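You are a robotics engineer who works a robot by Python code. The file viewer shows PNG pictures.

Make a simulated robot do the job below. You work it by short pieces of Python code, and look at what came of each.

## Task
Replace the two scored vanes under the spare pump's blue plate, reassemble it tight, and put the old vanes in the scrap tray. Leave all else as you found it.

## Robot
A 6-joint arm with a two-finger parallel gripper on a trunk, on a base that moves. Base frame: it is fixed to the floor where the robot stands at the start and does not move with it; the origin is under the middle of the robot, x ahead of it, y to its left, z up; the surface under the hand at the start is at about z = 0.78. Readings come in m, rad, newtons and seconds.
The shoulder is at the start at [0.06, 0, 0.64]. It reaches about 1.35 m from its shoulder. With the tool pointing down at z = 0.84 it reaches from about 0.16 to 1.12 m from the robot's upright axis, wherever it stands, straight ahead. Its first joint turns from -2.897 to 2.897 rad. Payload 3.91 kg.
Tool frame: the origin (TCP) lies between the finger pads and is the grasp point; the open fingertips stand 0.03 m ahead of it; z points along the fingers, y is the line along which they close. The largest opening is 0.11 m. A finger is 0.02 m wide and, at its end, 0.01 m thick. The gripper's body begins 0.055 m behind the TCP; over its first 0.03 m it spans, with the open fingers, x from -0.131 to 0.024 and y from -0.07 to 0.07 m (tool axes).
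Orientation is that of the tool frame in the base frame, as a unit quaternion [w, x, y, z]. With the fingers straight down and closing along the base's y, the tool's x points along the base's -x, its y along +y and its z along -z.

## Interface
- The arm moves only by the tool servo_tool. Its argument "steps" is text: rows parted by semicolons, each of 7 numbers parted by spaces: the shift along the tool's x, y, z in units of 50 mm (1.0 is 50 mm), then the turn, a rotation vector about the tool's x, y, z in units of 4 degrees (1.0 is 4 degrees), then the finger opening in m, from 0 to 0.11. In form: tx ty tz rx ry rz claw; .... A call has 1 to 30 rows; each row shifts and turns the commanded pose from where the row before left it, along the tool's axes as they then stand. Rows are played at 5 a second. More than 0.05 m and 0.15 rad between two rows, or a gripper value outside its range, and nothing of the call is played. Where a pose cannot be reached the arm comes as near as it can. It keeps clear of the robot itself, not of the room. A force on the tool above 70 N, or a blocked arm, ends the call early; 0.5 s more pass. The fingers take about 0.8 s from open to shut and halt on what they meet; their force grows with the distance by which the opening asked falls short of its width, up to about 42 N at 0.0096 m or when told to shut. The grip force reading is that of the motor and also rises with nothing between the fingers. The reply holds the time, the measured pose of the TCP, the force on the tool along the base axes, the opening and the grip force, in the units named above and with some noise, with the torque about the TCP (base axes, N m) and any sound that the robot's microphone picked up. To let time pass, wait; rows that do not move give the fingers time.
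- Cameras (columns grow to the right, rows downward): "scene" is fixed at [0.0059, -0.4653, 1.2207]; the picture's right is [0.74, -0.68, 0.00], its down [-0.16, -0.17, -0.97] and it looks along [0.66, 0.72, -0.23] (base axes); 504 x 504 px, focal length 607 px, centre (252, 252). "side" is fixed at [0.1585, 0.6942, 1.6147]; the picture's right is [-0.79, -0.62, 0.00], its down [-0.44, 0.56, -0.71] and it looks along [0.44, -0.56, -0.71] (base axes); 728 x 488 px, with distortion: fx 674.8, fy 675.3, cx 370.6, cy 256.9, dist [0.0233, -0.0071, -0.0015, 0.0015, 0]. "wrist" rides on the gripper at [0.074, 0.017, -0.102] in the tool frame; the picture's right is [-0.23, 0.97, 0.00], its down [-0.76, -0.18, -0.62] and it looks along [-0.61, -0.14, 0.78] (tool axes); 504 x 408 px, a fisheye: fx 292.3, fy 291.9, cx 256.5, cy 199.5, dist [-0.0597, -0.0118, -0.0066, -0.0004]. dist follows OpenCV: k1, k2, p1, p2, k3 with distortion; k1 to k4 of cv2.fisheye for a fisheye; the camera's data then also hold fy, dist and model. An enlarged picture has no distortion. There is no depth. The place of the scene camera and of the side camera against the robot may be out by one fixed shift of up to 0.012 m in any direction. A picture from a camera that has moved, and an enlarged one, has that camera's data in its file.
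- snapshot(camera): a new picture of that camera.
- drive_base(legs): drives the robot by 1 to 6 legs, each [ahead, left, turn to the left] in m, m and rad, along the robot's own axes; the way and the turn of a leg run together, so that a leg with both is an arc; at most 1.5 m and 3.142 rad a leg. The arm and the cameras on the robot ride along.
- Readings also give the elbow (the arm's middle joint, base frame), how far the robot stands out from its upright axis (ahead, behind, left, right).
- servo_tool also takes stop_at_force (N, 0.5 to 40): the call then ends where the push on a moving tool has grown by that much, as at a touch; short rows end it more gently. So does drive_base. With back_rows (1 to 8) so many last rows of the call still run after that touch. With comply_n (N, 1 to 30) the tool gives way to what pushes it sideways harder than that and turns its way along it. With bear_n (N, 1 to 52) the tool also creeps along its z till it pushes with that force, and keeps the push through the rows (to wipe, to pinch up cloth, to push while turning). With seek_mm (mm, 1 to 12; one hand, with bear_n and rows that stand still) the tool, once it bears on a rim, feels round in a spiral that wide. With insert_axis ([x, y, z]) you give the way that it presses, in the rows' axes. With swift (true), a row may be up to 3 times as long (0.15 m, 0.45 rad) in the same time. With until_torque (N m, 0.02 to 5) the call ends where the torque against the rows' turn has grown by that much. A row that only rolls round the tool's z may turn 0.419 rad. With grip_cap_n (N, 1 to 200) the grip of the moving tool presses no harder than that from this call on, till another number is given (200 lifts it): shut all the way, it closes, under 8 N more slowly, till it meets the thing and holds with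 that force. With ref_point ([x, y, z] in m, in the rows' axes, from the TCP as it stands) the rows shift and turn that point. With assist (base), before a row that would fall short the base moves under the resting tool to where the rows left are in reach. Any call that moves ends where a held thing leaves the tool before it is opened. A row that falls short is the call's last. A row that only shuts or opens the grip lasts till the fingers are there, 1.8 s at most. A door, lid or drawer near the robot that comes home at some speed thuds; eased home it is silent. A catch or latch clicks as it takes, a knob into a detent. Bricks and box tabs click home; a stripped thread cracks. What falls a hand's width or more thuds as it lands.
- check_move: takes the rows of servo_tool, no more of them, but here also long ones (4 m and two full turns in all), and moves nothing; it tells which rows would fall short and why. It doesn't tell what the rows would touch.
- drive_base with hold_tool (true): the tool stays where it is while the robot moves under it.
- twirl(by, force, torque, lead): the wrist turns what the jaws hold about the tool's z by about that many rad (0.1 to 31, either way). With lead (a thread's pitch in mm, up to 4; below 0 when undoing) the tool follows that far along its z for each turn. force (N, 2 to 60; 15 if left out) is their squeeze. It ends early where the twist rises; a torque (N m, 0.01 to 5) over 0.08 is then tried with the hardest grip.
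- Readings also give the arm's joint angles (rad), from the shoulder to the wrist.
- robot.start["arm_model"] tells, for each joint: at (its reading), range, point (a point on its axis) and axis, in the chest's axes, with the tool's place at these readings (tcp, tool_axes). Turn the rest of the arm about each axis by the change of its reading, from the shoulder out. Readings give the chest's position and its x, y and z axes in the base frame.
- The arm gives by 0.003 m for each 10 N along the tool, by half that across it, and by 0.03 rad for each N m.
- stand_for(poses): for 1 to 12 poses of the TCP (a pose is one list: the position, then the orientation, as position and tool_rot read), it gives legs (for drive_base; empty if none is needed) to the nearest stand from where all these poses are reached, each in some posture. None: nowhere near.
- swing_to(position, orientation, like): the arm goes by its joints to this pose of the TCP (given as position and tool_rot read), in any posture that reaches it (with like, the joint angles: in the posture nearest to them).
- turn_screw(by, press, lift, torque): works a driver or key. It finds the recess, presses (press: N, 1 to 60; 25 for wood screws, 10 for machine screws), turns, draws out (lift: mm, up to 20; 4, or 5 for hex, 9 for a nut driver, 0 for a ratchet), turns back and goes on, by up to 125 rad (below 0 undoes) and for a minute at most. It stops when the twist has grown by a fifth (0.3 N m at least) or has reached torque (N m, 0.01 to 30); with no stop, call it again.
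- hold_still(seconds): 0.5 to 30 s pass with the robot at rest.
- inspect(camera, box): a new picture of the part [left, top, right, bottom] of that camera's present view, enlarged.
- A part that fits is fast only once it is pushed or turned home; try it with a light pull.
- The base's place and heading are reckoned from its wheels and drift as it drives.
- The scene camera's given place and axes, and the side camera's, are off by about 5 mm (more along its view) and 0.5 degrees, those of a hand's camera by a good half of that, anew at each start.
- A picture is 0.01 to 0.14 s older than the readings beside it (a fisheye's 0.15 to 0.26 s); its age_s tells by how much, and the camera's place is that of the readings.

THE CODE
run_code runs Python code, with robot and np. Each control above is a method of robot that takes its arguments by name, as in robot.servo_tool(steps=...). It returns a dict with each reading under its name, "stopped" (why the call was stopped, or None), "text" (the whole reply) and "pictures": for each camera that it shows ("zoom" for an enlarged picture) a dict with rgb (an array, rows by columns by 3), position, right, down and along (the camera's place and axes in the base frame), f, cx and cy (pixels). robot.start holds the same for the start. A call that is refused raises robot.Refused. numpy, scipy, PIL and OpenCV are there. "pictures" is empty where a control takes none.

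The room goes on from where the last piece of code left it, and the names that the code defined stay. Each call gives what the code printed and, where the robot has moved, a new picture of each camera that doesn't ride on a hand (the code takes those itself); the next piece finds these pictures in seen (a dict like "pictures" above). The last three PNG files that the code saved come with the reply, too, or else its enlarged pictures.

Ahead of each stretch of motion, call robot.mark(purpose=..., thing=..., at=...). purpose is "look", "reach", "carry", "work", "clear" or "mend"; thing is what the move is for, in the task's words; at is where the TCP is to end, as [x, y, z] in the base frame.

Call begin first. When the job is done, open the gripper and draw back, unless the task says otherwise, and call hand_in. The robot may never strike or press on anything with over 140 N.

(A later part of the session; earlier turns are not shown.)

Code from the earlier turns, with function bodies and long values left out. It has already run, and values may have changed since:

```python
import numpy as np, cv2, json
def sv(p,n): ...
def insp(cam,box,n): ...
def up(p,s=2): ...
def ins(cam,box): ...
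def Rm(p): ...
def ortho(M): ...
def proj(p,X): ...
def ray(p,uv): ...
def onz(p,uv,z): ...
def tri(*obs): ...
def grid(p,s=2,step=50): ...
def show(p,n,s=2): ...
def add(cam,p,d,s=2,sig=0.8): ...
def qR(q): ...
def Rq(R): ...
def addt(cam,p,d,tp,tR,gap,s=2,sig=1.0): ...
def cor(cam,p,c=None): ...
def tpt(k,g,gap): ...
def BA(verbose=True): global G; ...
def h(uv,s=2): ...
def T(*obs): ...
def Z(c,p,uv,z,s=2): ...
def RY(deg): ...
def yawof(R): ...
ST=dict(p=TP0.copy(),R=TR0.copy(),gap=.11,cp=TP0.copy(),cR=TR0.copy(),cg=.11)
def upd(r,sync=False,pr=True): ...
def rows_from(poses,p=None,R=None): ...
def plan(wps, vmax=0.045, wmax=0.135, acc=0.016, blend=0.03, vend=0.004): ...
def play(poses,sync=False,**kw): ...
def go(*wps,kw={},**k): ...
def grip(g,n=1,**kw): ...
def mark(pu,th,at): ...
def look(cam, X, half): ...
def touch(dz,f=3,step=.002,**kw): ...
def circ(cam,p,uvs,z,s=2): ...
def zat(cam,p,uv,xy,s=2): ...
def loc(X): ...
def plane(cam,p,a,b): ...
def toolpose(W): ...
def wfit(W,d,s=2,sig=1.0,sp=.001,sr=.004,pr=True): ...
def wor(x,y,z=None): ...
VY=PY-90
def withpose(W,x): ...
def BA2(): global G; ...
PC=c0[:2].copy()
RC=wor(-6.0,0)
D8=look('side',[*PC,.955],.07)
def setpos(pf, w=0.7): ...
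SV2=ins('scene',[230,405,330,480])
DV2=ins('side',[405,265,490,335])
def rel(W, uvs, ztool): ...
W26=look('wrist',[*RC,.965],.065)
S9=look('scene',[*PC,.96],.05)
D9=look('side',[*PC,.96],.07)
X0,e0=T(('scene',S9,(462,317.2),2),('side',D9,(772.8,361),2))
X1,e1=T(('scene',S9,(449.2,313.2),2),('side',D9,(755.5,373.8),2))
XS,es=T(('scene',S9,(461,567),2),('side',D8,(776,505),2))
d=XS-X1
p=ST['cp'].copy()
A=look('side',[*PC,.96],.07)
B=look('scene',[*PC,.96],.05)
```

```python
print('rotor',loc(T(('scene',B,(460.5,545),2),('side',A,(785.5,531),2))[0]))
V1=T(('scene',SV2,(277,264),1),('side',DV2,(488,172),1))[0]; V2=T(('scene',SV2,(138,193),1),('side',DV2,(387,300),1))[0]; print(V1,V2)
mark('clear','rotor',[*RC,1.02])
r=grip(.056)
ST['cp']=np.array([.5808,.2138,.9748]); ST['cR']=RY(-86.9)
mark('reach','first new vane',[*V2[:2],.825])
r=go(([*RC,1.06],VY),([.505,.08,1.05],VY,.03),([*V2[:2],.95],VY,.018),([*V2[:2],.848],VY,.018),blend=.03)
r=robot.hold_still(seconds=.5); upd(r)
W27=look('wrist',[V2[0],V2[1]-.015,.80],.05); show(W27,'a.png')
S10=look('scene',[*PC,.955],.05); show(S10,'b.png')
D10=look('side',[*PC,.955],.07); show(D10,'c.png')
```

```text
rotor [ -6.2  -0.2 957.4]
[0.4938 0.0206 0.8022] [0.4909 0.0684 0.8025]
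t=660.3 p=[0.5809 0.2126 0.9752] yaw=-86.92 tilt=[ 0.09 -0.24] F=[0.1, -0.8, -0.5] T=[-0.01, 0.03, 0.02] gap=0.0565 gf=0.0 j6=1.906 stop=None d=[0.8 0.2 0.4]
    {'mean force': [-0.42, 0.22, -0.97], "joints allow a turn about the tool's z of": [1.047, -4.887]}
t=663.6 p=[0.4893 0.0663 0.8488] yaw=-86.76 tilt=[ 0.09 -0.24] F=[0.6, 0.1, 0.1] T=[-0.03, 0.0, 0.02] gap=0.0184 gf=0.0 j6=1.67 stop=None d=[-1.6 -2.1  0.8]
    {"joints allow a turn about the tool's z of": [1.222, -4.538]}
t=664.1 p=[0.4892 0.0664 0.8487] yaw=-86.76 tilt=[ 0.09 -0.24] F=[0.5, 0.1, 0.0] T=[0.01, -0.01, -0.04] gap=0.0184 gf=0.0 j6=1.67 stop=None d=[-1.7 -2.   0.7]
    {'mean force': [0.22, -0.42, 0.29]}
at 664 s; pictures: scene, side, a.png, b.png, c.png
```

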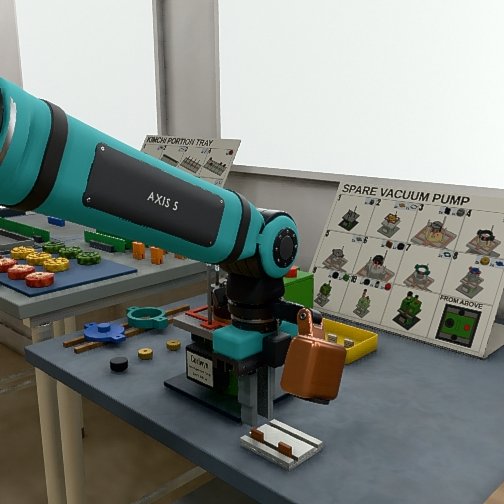

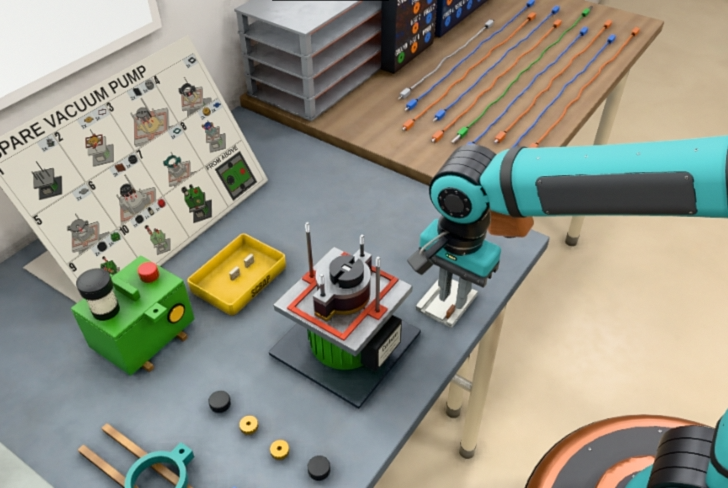

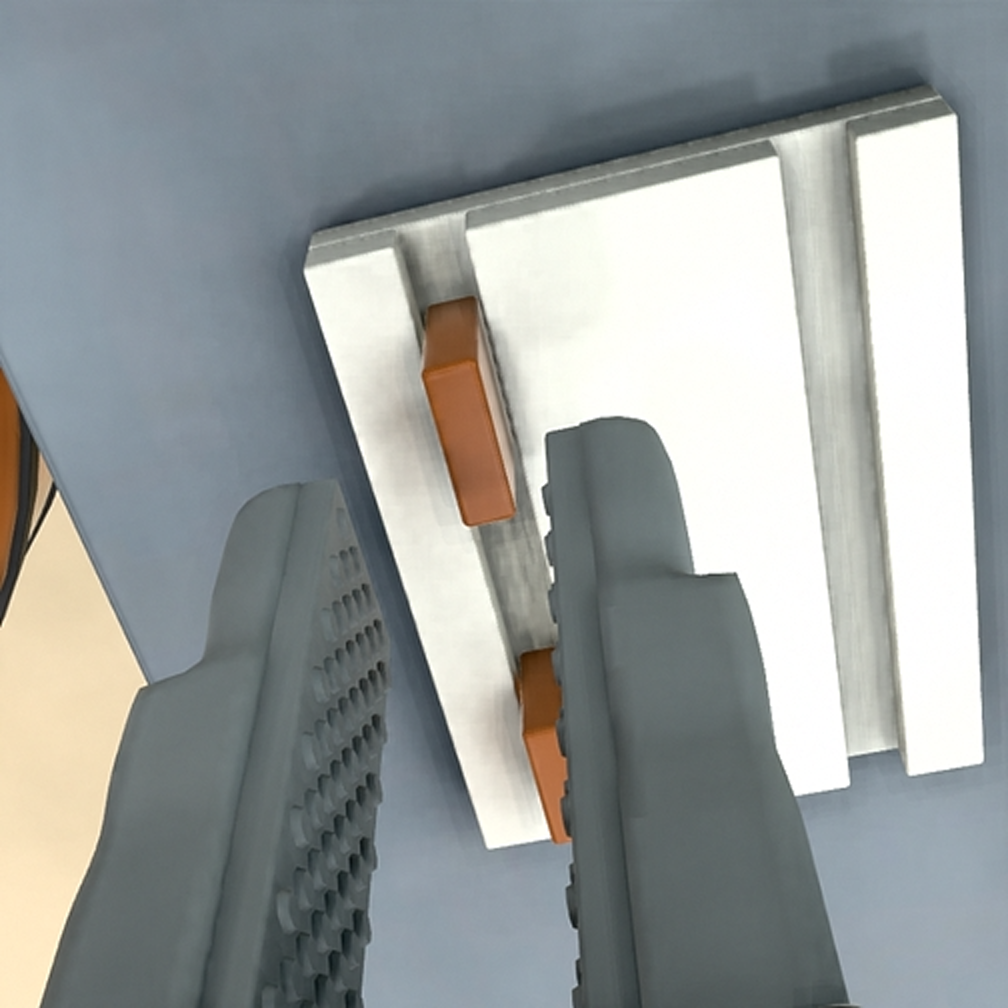

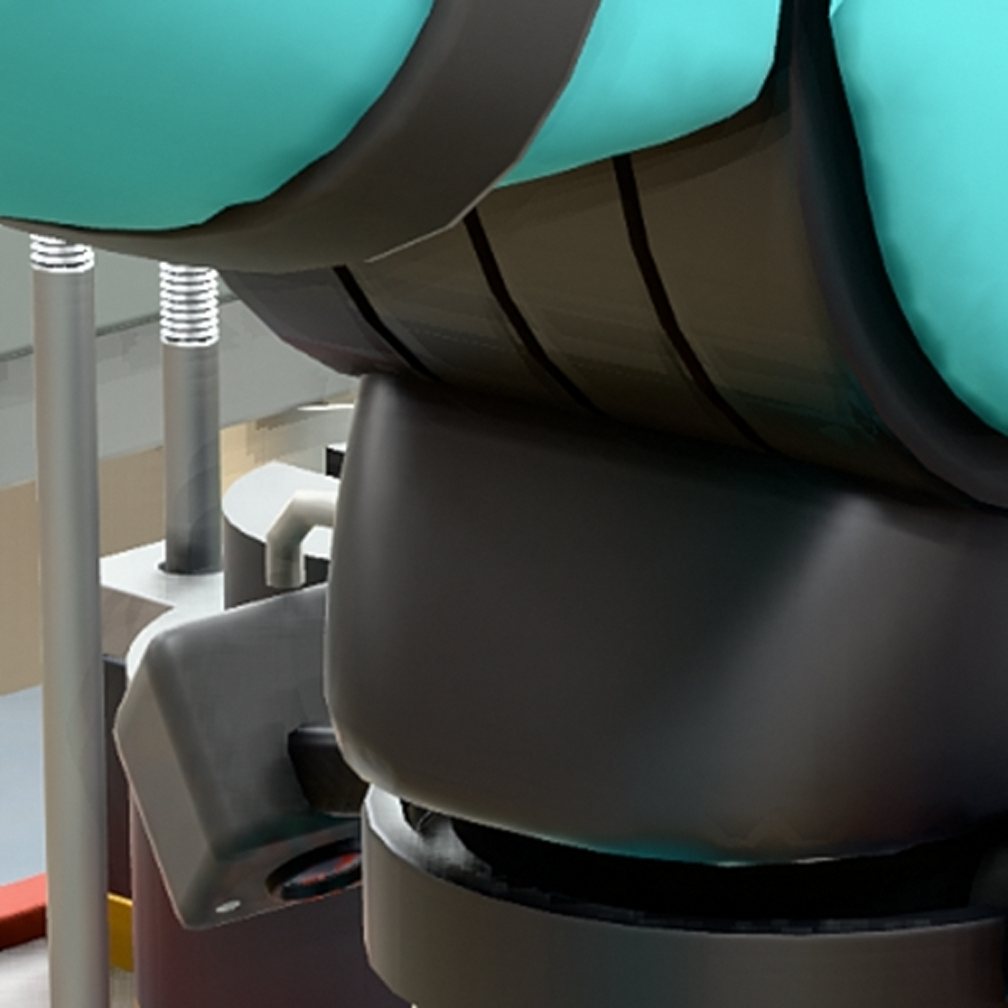

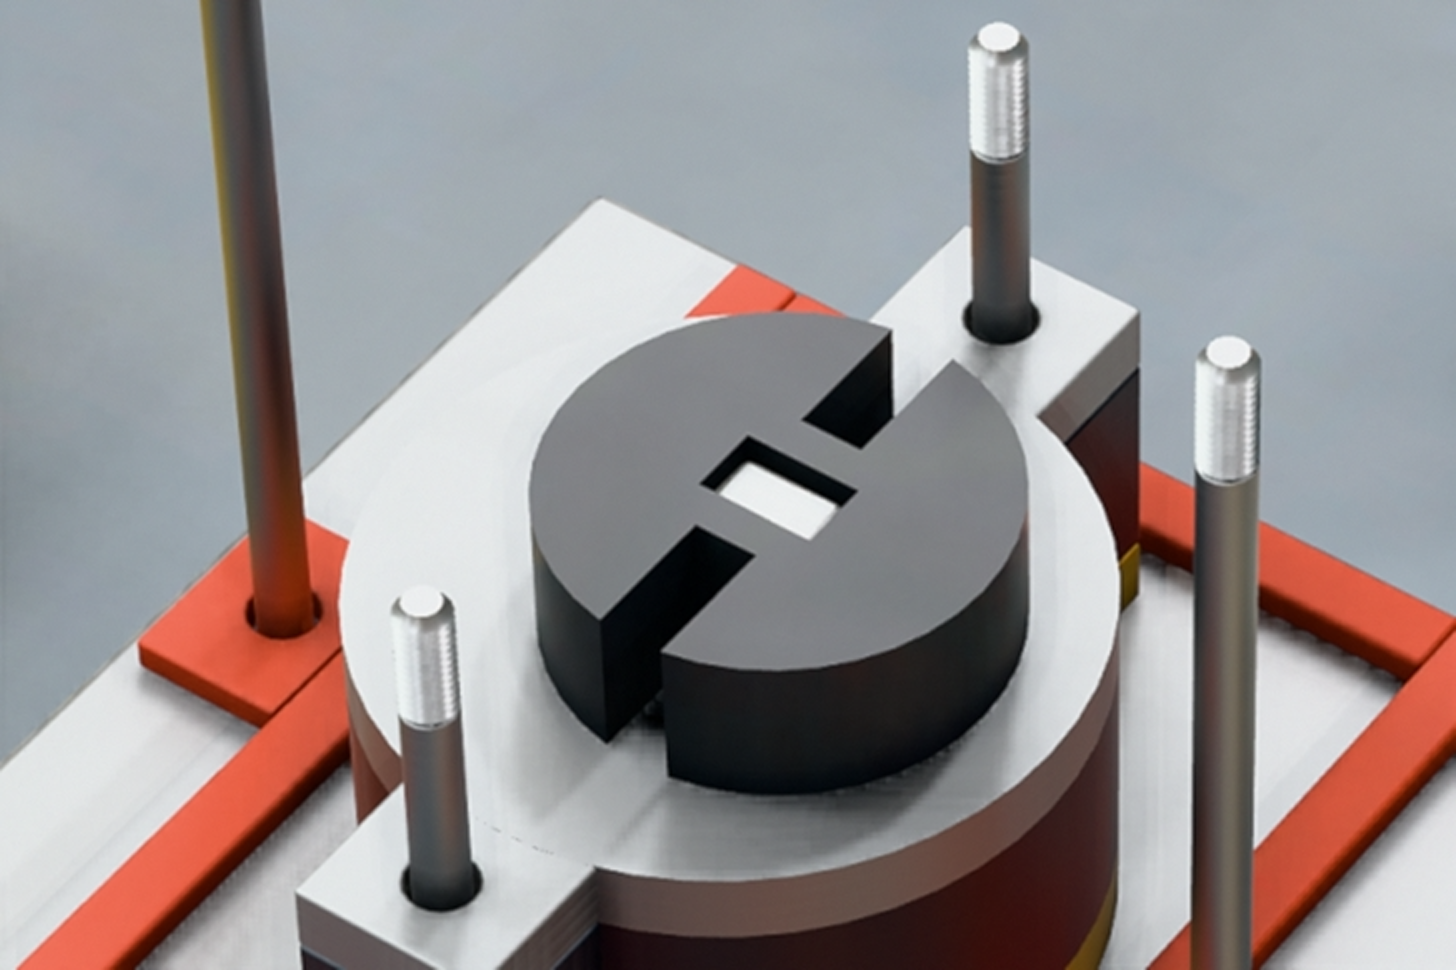

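```python
q27,p27,R27=wfit(W27,dict(hFL=(303,267),hBL=(957,114),hBR=(982,765),hFR=(487,849)),sig=1.5)
uv=[(423,373),(475,361),(516,517),(466,528)]
P=np.array([Z('wrist',q27,u,.8024) for u in uv]); print(P,P.mean(0),P.mean(0)-p27)
d=P[0]+P[1]-P[2]-P[3]; print(np.degrees(np.arctan2(-d[0],d[1])),np.linalg.norm(d)/2)
print('far vane',[Z('wrist',q27,u,.8024) for u in[(522,732),(554,844)]])
SL={k:loc(Z('side',D10,u,.9574)) for k,u in dict(Lif=(696,525),Lin=(755,556),Lon=(663,651),Lof=(601,618),Rif=(802,420),Rin=(861,450),Ron=(954,359),Rof=(892,330)).items()}
for k,v in SL.items(): print(k,v)
```

```text
read [0.4893 0.0651 0.8499] fit [0.4901 0.0674 0.8494] yaw -86.77 tilt [-0.01 -0.16] res [ 0.3 -1.  -0.2 -1.  -0.8  0.6  1.   0.7]
[[0.4875 0.0774 0.8024]
 [0.4929 0.0778 0.8024]
 [0.4941 0.0594 0.8024]
 [0.4886 0.059  0.8024]] [0.4908 0.0684 0.8024] [ 0.0007  0.001  -0.047 ]
3.644539922285047 0.018439714395610502
far vane [array([0.4902, 0.0302, 0.8024]), array([0.4914, 0.0116, 0.8024])]
Lif [ -2.4   8.1 957.4]
Lin [ -9.4   8.2 957.4]
Lon [ -9.6  23.  957.4]
Lof [ -2.2  22.9 957.4]
Rif [ -2.5  -9.  957.4]
Rin [ -9.5  -8.9 957.4]
Ron [ -9.8 -24.  957.4]
Rof [ -2.5 -23.9 957.4]
at 664 s; pictures: none, as the robot has not moved
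```

```python
ST['cp']=np.array([.4899,.0672,.8492]); ST['cR']=ortho(R27+ST['R'])
V2=np.array([.4908,.0684])
r=go(([*V2,.826],VY,.015))
r=grip(0.0,grip_cap_n=20)
assert .003<r['finger_gap']<.007
SLL=wor(-5.9,18.4); SLR=wor(-6.0,-19.1)
mark('carry','first new vane into the left rotor slot',[*SLL,.988])
r=go(([*V2,.93],VY),([.51,.085,1.065],VY),([SLL[0],.20,1.07],VY),([*SLL,1.05],VY),([*SLL,1.002],VY),blend=.025,vmax=.04)
r=robot.hold_still(seconds=.5); upd(r)
W28=look('wrist',[*SLL,.965],.035); show(W28,'a.png')
S11=look('scene',[*SLL,.965],.03); show(S11,'b.png')
D11=look('side',[*SLL,.965],.045); show(D11,'c.png')
```

```text
t=665.1 p=[0.4913 0.0684 0.8266] yaw=-86.19 tilt=[ 0.09 -0.24] F=[-0.1, 0.1, -0.1] T=[0.03, 0.03, -0.05] gap=0.0154 gf=0.0 j6=1.665 stop=None d=[0.5 0.  0.6]
    {"joints allow a turn about the tool's z of": [1.222, -4.538]}
t=666.0 p=[0.4912 0.0685 0.8265] yaw=-86.27 tilt=[-0.23 -0.25] F=[-2.5, 0.1, 0.7] T=[-0.02, 0.09, -0.01] gap=0.0049 gf=33.1 j6=1.667 stop=None d=[0.4 0.1 0.5]
    {'mean force': [-0.63, -0.25, 0.29], "joints allow a turn about the tool's z of": [1.222, -4.538]}
t=669.5 p=[0.5795 0.2331 1.0018] yaw=-86.35 tilt=[-0.08 -0.08] F=[-0.1, -1.1, 0.6] T=[0.01, -0.01, -0.02] gap=0.0051 gf=21.5 j6=1.93 stop=None d=[ 0.1  0.7 -0.2]
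    {"joints allow a turn about the tool's z of": [1.047, -4.887]}
t=670.0 p=[0.5796 0.233  1.0017] yaw=-86.35 tilt=[-0.08 -0.08] F=[-0.4, -0.6, 0.7] T=[0.04, -0.02, 0.0] gap=0.0051 gf=21.2 j6=1.93 stop=None d=[ 0.2  0.6 -0.3]
    {'mean force': [-0.12, -0.09, 0.18]}
at 670 s; pictures: scene, side, a.png, b.png, c.png
```

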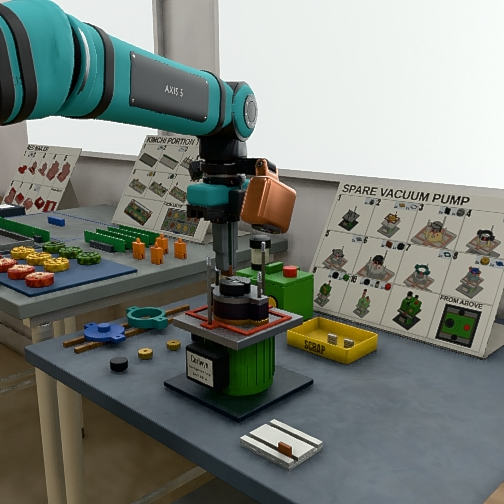

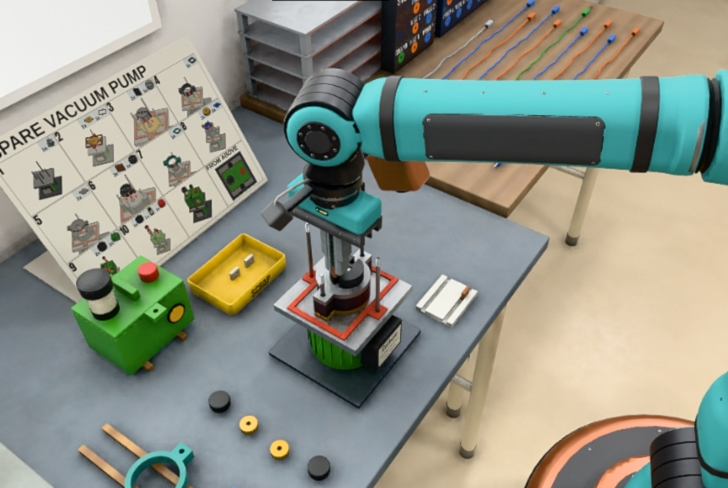

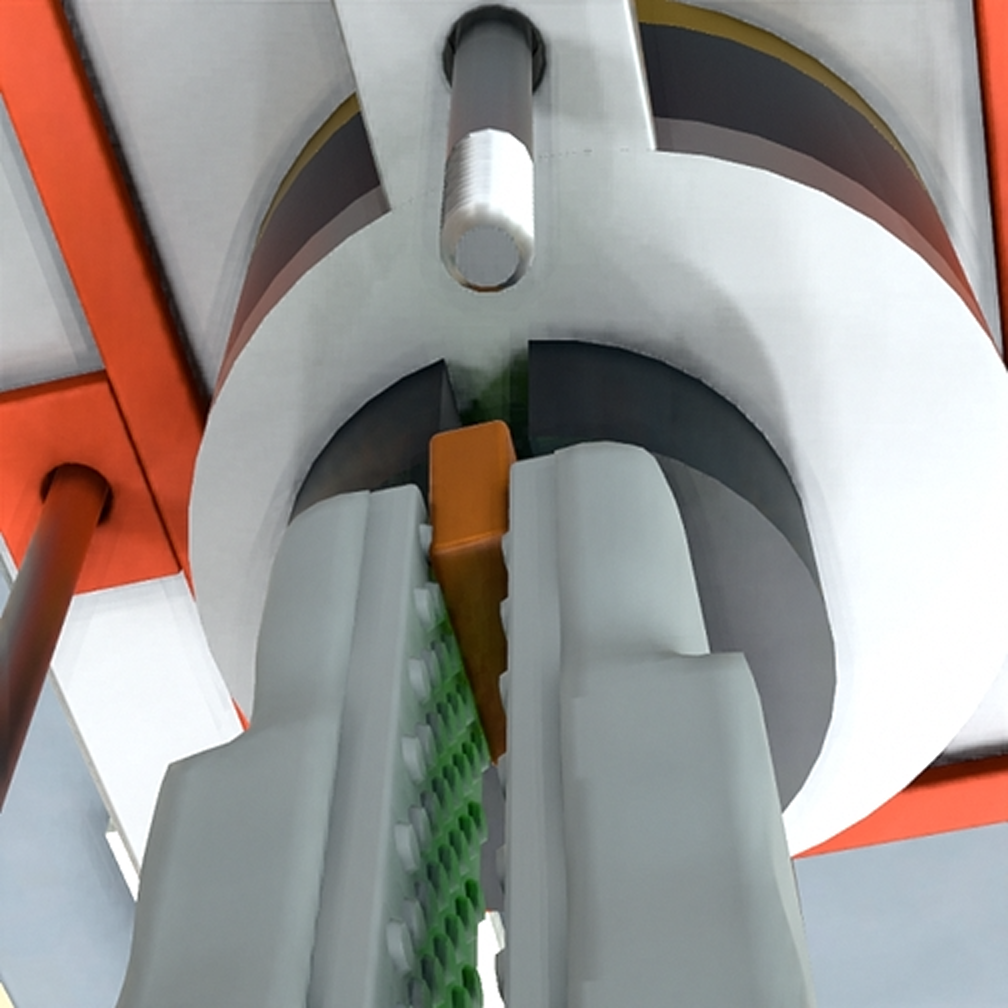

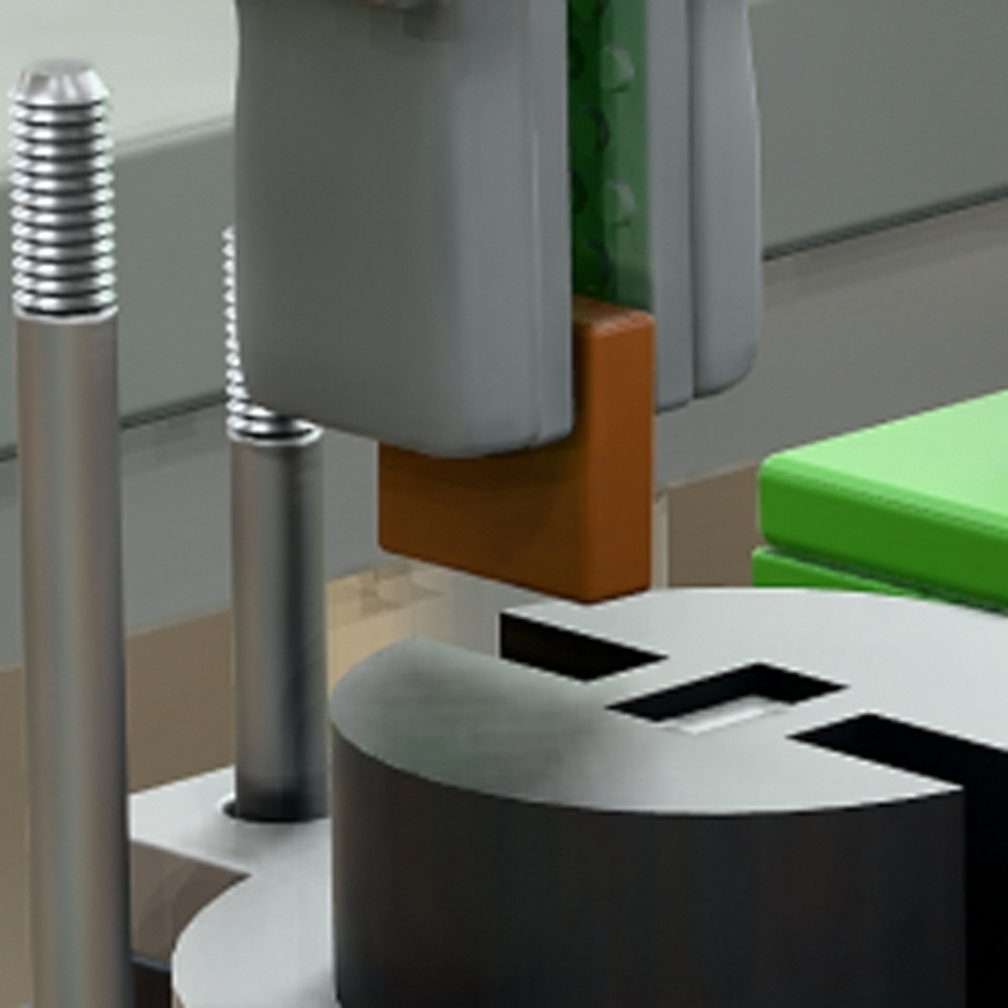

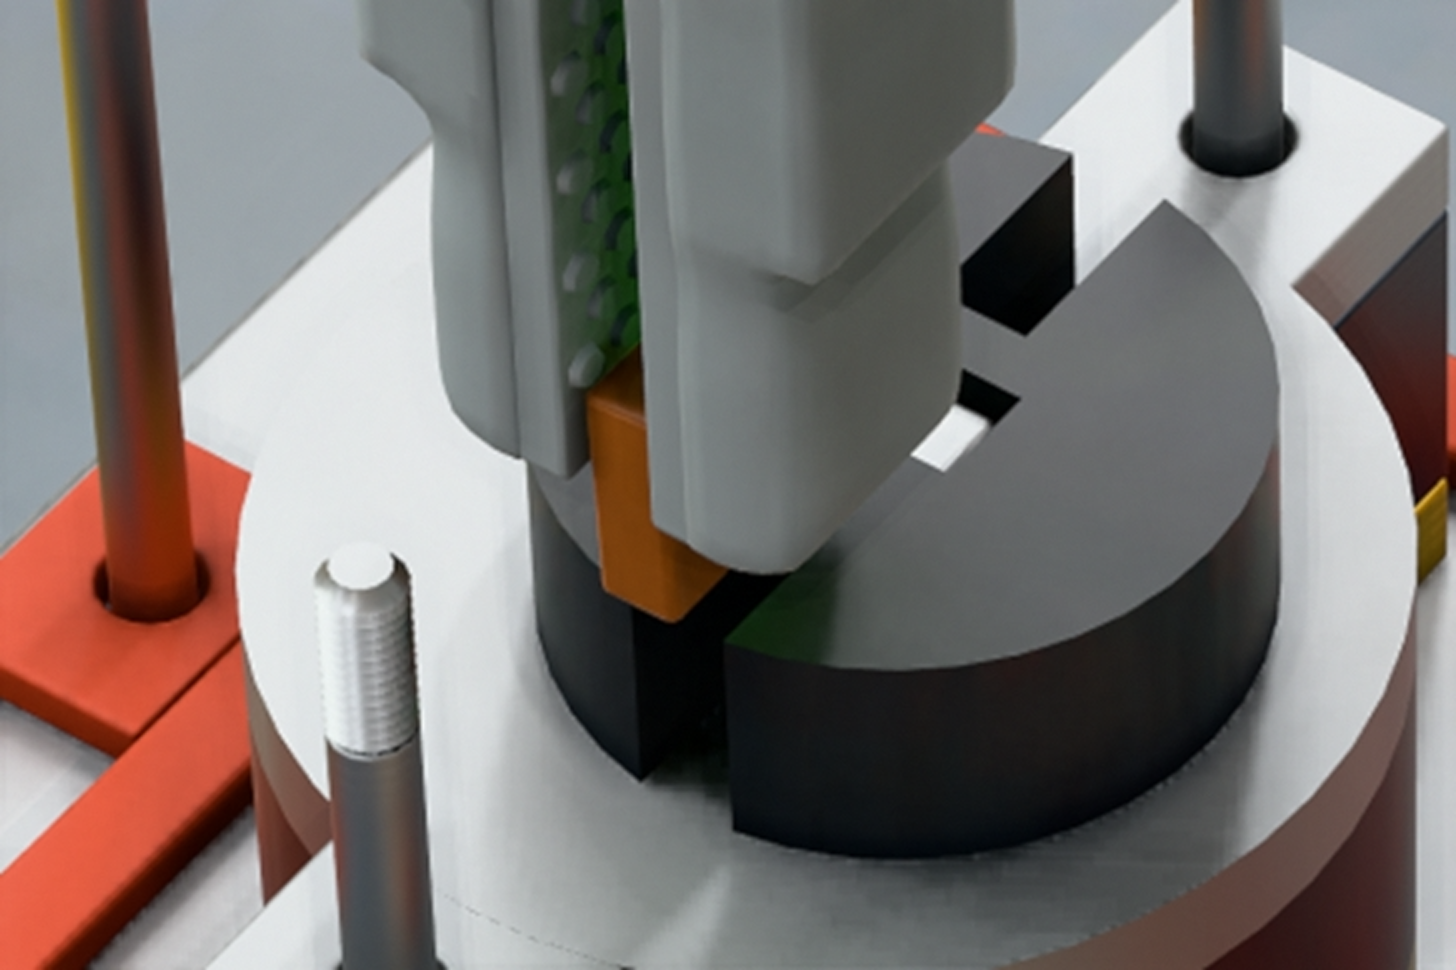

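```python
X,e=T(('scene',S11,(379,551),2),('side',D11,(679,626),2)); print(loc(X),e)
zb=X[2]
print('vane bottom',[loc(Z('side',D11,(603,593),zb)),loc(Z('scene',S11,(587,606),zb)),loc(Z('scene',S11,(652,589),zb))])
print('slot',[loc(Z('scene',S11,u,.9574)) for u in[(500,612),(668,657),(588,682)]],[loc(Z('side',D11,u,.9574)) for u in[(725,641)]])
print(loc(T(('scene',S11,(412,637),2),('side',D11,(725,641),2))[0]))
```

```text
[ -9.   26.9 961.7] [0.1, 0.1]
vane bottom [array([ -3.5,  27.4, 961.7]), array([ -8.6,   8.9, 961.7]), array([ -3.4,   8.7, 961.7])]
slot [array([ -2.8,  22.8, 957.4]), array([ -2.6,   8.2, 957.4]), array([ -9.6,   7.9, 957.4])] [array([ -9.6,  23.2, 957.4])]
[ -9.7  23.2 957.3]
at 670 s; pictures: none, as the robot has not moved
```

```python
p=ST['cp'].copy()+np.array([0,.0005,0])
r=play([(p+np.array([0,0,-.002*(i+1)]),ST['cR'],0) for i in range(7)],stop_at_force=3)
A=look('scene',[*SLL,.96],.03); show(A,'b.png',1)
B=look('side',[*SLL,.96],.045); show(B,'c.png',1)
```

```text
t=671.8 p=[0.5789 0.2335 0.9884] yaw=-86.35 tilt=[-0.08 -0.08] F=[-0.4, -0.1, 0.2] T=[0.0, -0.01, 0.02] gap=0.0051 gf=21.5 j6=1.93 stop=None d=[-0.5  0.6  0.4]
    {"joints allow a turn about the tool's z of": [1.047, -4.887]}
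at 672 s; pictures: scene, side, b.png, c.png
```

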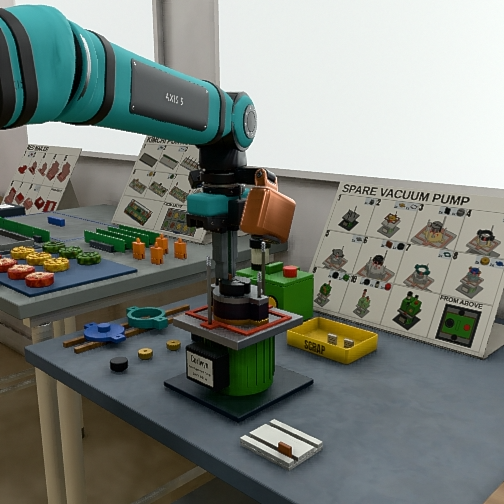

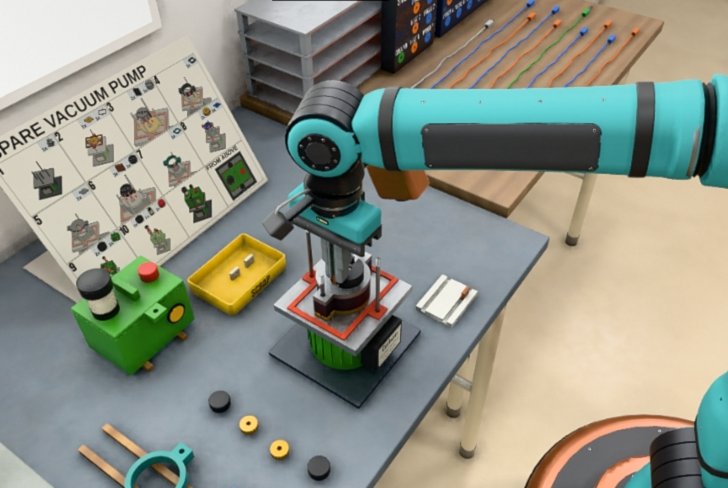

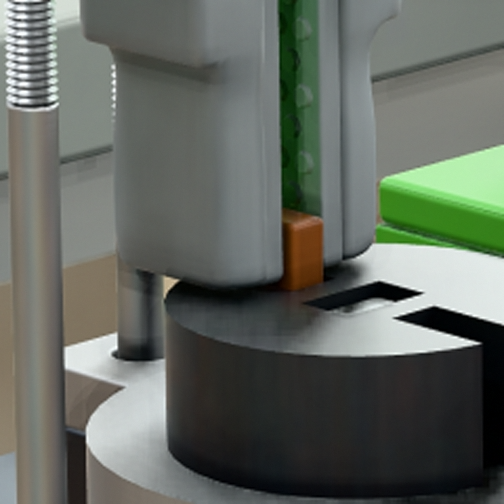

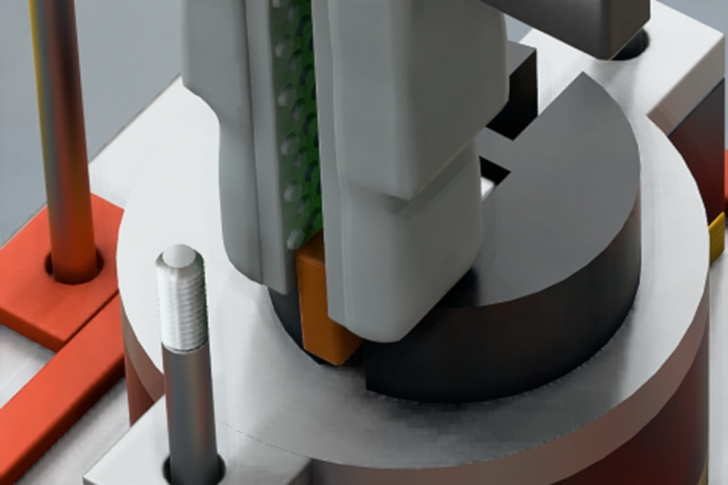

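```python
mark('clear','first new vane',[*SLL,1.03])
r=grip(.012,n=2)
V1=np.array([.4937,.0207])
mark('reach','second new vane',[*V1,.826])
r=go(([*SLL,1.06],VY),([SLL[0]-.003,.17,1.068],VY),([.505,.04,1.04],VY,.016),([*V1,.94],VY,.016),([*V1,.848],VY,.016),blend=.025)
r=robot.hold_still(seconds=.5); upd(r)
W29=look('wrist',[V1[0],V1[1]+.01,.80],.05); show(W29,'a.png')
D12=look('side',[*PC,.955],.07); show(D12,'c.png')
```

```text
t=672.5 p=[0.5782 0.2315 0.9875] yaw=-86.35 tilt=[-0.07 -0.25] F=[0.7, 0.1, 1.7] T=[0.0, 0.04, 0.01] gap=0.0119 gf=0.0 j6=1.93 stop=None d=[-1.2 -1.4 -0.5]
    {'mean force': [-0.36, -0.03, 0.38], "joints allow a turn about the tool's z of": [1.047, -4.887]}
t=675.8 p=[0.4957 0.0186 0.848 ] yaw=-86.27 tilt=[-0.17  0.16] F=[-0.5, -0.1, 0.0] T=[-0.01, 0.0, -0.04] gap=0.0158 gf=0.0 j6=1.55 stop=None d=[ 2.  -2.1 -0. ]
    {"joints allow a turn about the tool's z of": [1.396, -4.538]}
t=676.3 p=[0.4957 0.0186 0.8479] yaw=-86.27 tilt=[-0.08  0.08] F=[0.3, -0.2, 1.1] T=[0.02, 0.0, -0.01] gap=0.0158 gf=0.1 j6=1.55 stop=None d=[ 2.  -2.1 -0.1]
    {'mean force': [0.05, -0.24, 0.54]}
at 676 s; pictures: scene, side, a.png, c.png
```

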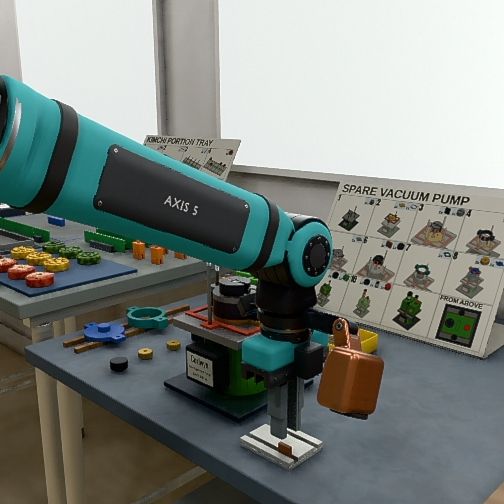

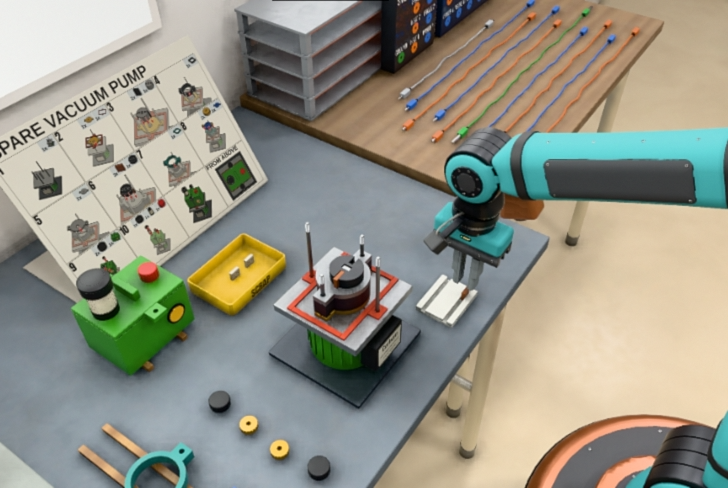

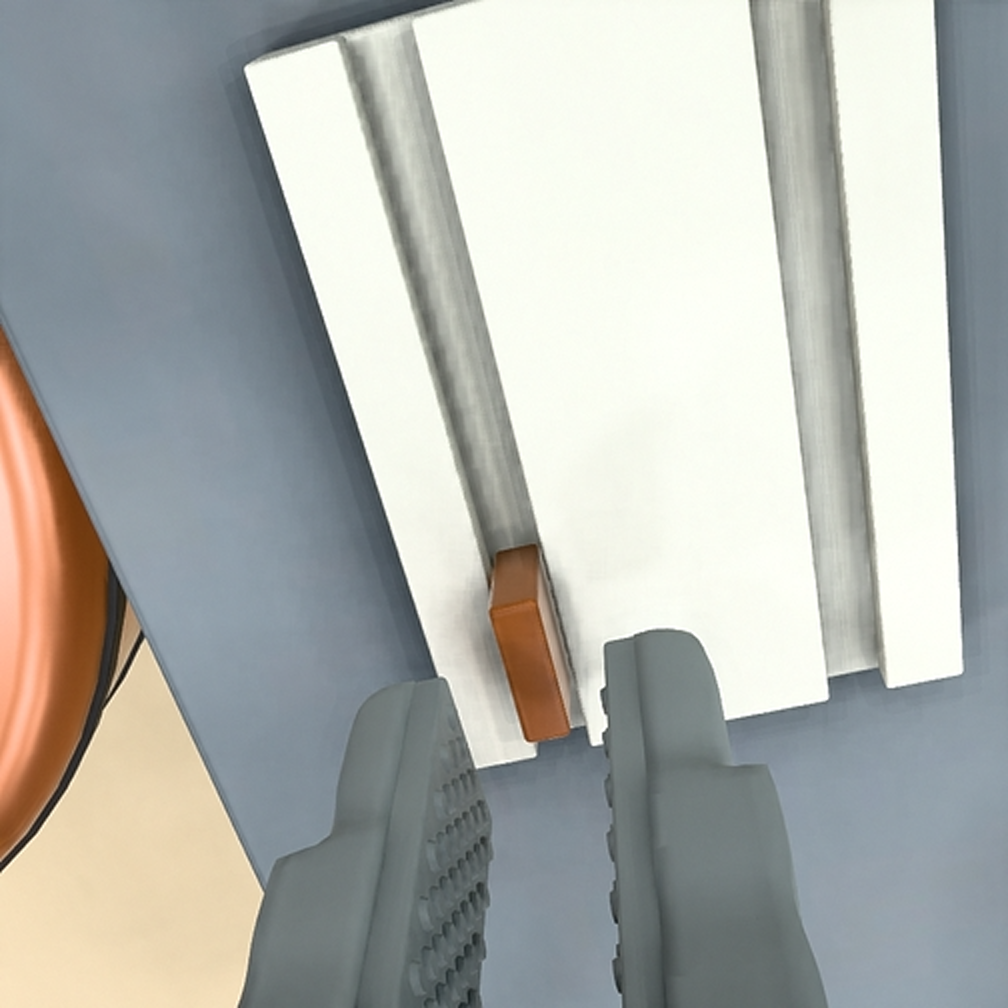

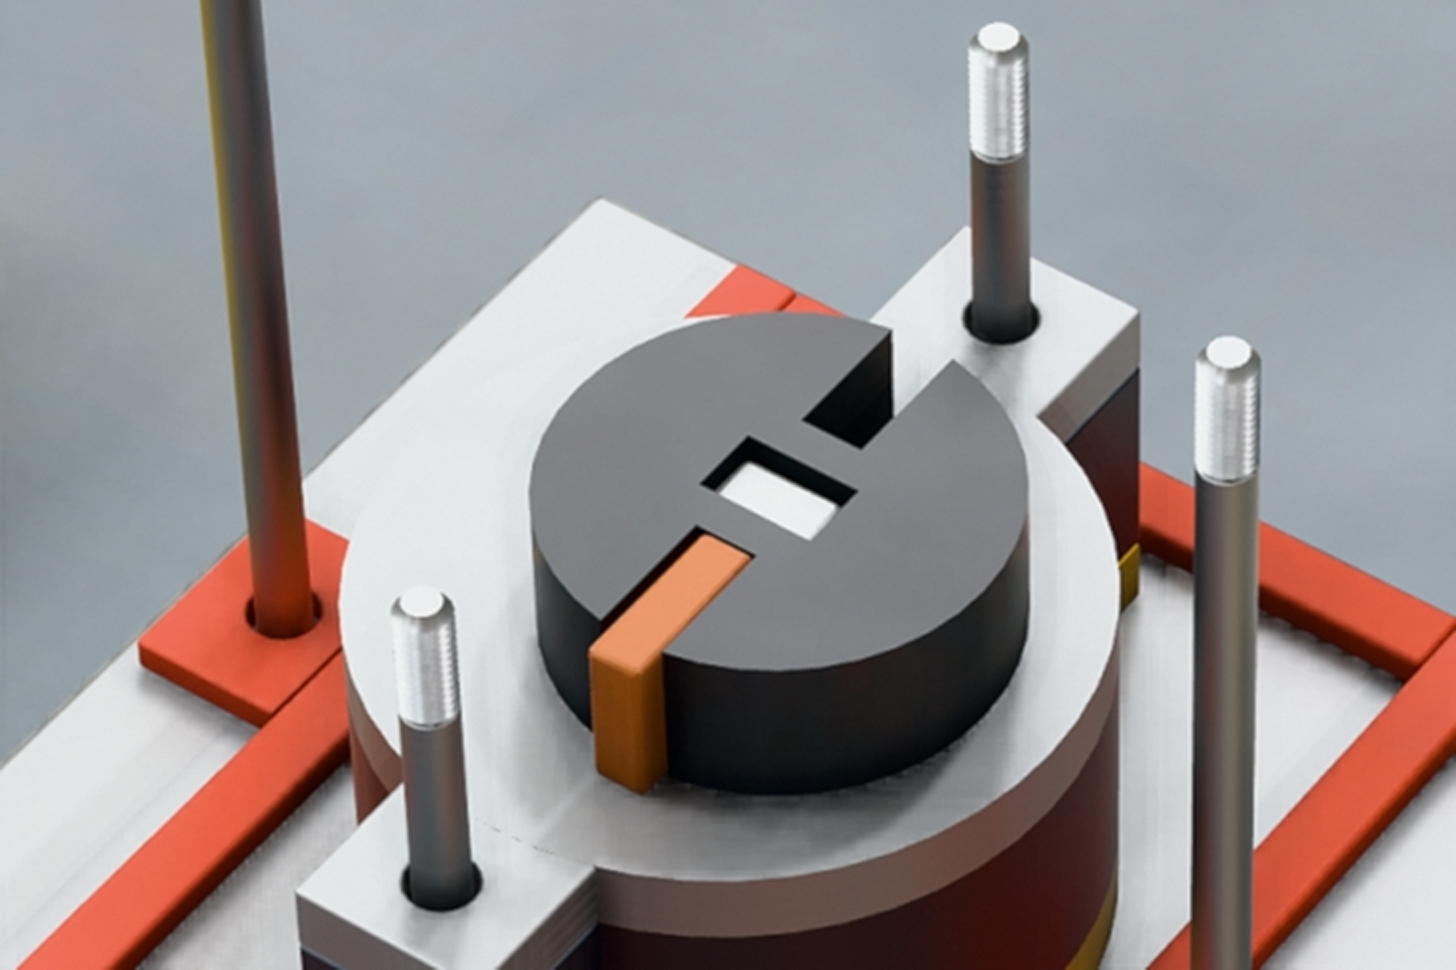

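```python
q29,p29,R29=wfit(W29,dict(hFL=(244,67),hBR=(962,673),hFR=(475,769)),sig=1.5)
P=np.array([Z('wrist',q29,u,.8023) for u in[(489,605),(537,596),(571,734),(527,743)]]); print(P.mean(0),P.mean(0)-p29)
dl=P.mean(0)-p29
assert np.abs(dl[:2]).max()<.004
ST['cp']=p29.copy(); V1=P.mean(0)[:2]
r=go(([*V1,.826],VY,.015))
r=grip(0.0,grip_cap_n=20)
assert .003<r['finger_gap']<.007
mark('carry','second new vane into the right rotor slot',[*SLR,.988])
r=go(([*V1,.93],VY),([.51,.04,1.06],VY),([SLR[0]-.004,.165,1.065],VY),([*SLR,1.045],VY),([*SLR,1.002],VY),blend=.025,vmax=.04)
r=robot.hold_still(seconds=.5); upd(r)
W30=look('wrist',[*SLR,.965],.035); show(W30,'a.png')
S13=look('scene',[*SLR,.965],.03); show(S13,'b.png')
D13=look('side',[*SLR,.965],.045); show(D13,'c.png')
```

```text
read [0.4957 0.0195 0.8483] fit [0.4956 0.0215 0.849 ] yaw -86.5 tilt [-0.09  0.2 ] res [ 0.8 -1.8 -0.2  0.9 -1.2  0.9]
[0.4935 0.0209 0.8023] [-0.0021 -0.0006 -0.0467]
t=677.3 p=[0.4928 0.0186 0.8258] yaw=-86.27 tilt=[-0.17  0.16] F=[-0.4, 0.8, -0.2] T=[0.0, 0.01, 0.01] gap=0.0158 gf=0.1 j6=1.55 stop=None d=[-0.7 -2.3 -0.2]
    {"joints allow a turn about the tool's z of": [1.396, -4.538]}
t=678.8 p=[0.4923 0.0188 0.8255] yaw=-86.27 tilt=[ 0.17 -0.16] F=[0.5, -0.7, 0.0] T=[-0.01, -0.04, -0.01] gap=0.005 gf=21.2 j6=1.557 stop=None d=[-1.2 -2.1 -0.5]
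    {'mean force': [0.12, -0.3, -0.1], "joints allow a turn about the tool's z of": [1.396, -4.538]}
t=682.3 p=[0.582  0.193  0.9996] yaw=-86.27 tilt=[-0.08  0.08] F=[-0.2, -0.1, -0.2] T=[0.0, 0.0, -0.02] gap=0.005 gf=20.9 j6=1.862 stop=None d=[ 0.4 -2.  -2.4]
    {"joints allow a turn about the tool's z of": [1.047, -4.887]}
t=682.8 p=[0.582  0.1928 0.9996] yaw=-86.27 tilt=[-0.08  0.08] F=[0.2, -0.7, 0.6] T=[0.02, 0.0, 0.0] gap=0.005 gf=21.5 j6=1.862 stop=None d=[ 0.4 -2.2 -2.4]
    {'mean force': [0.2, -0.16, -0.12]}
at 683 s; pictures: scene, side, a.png, b.png, c.png
```

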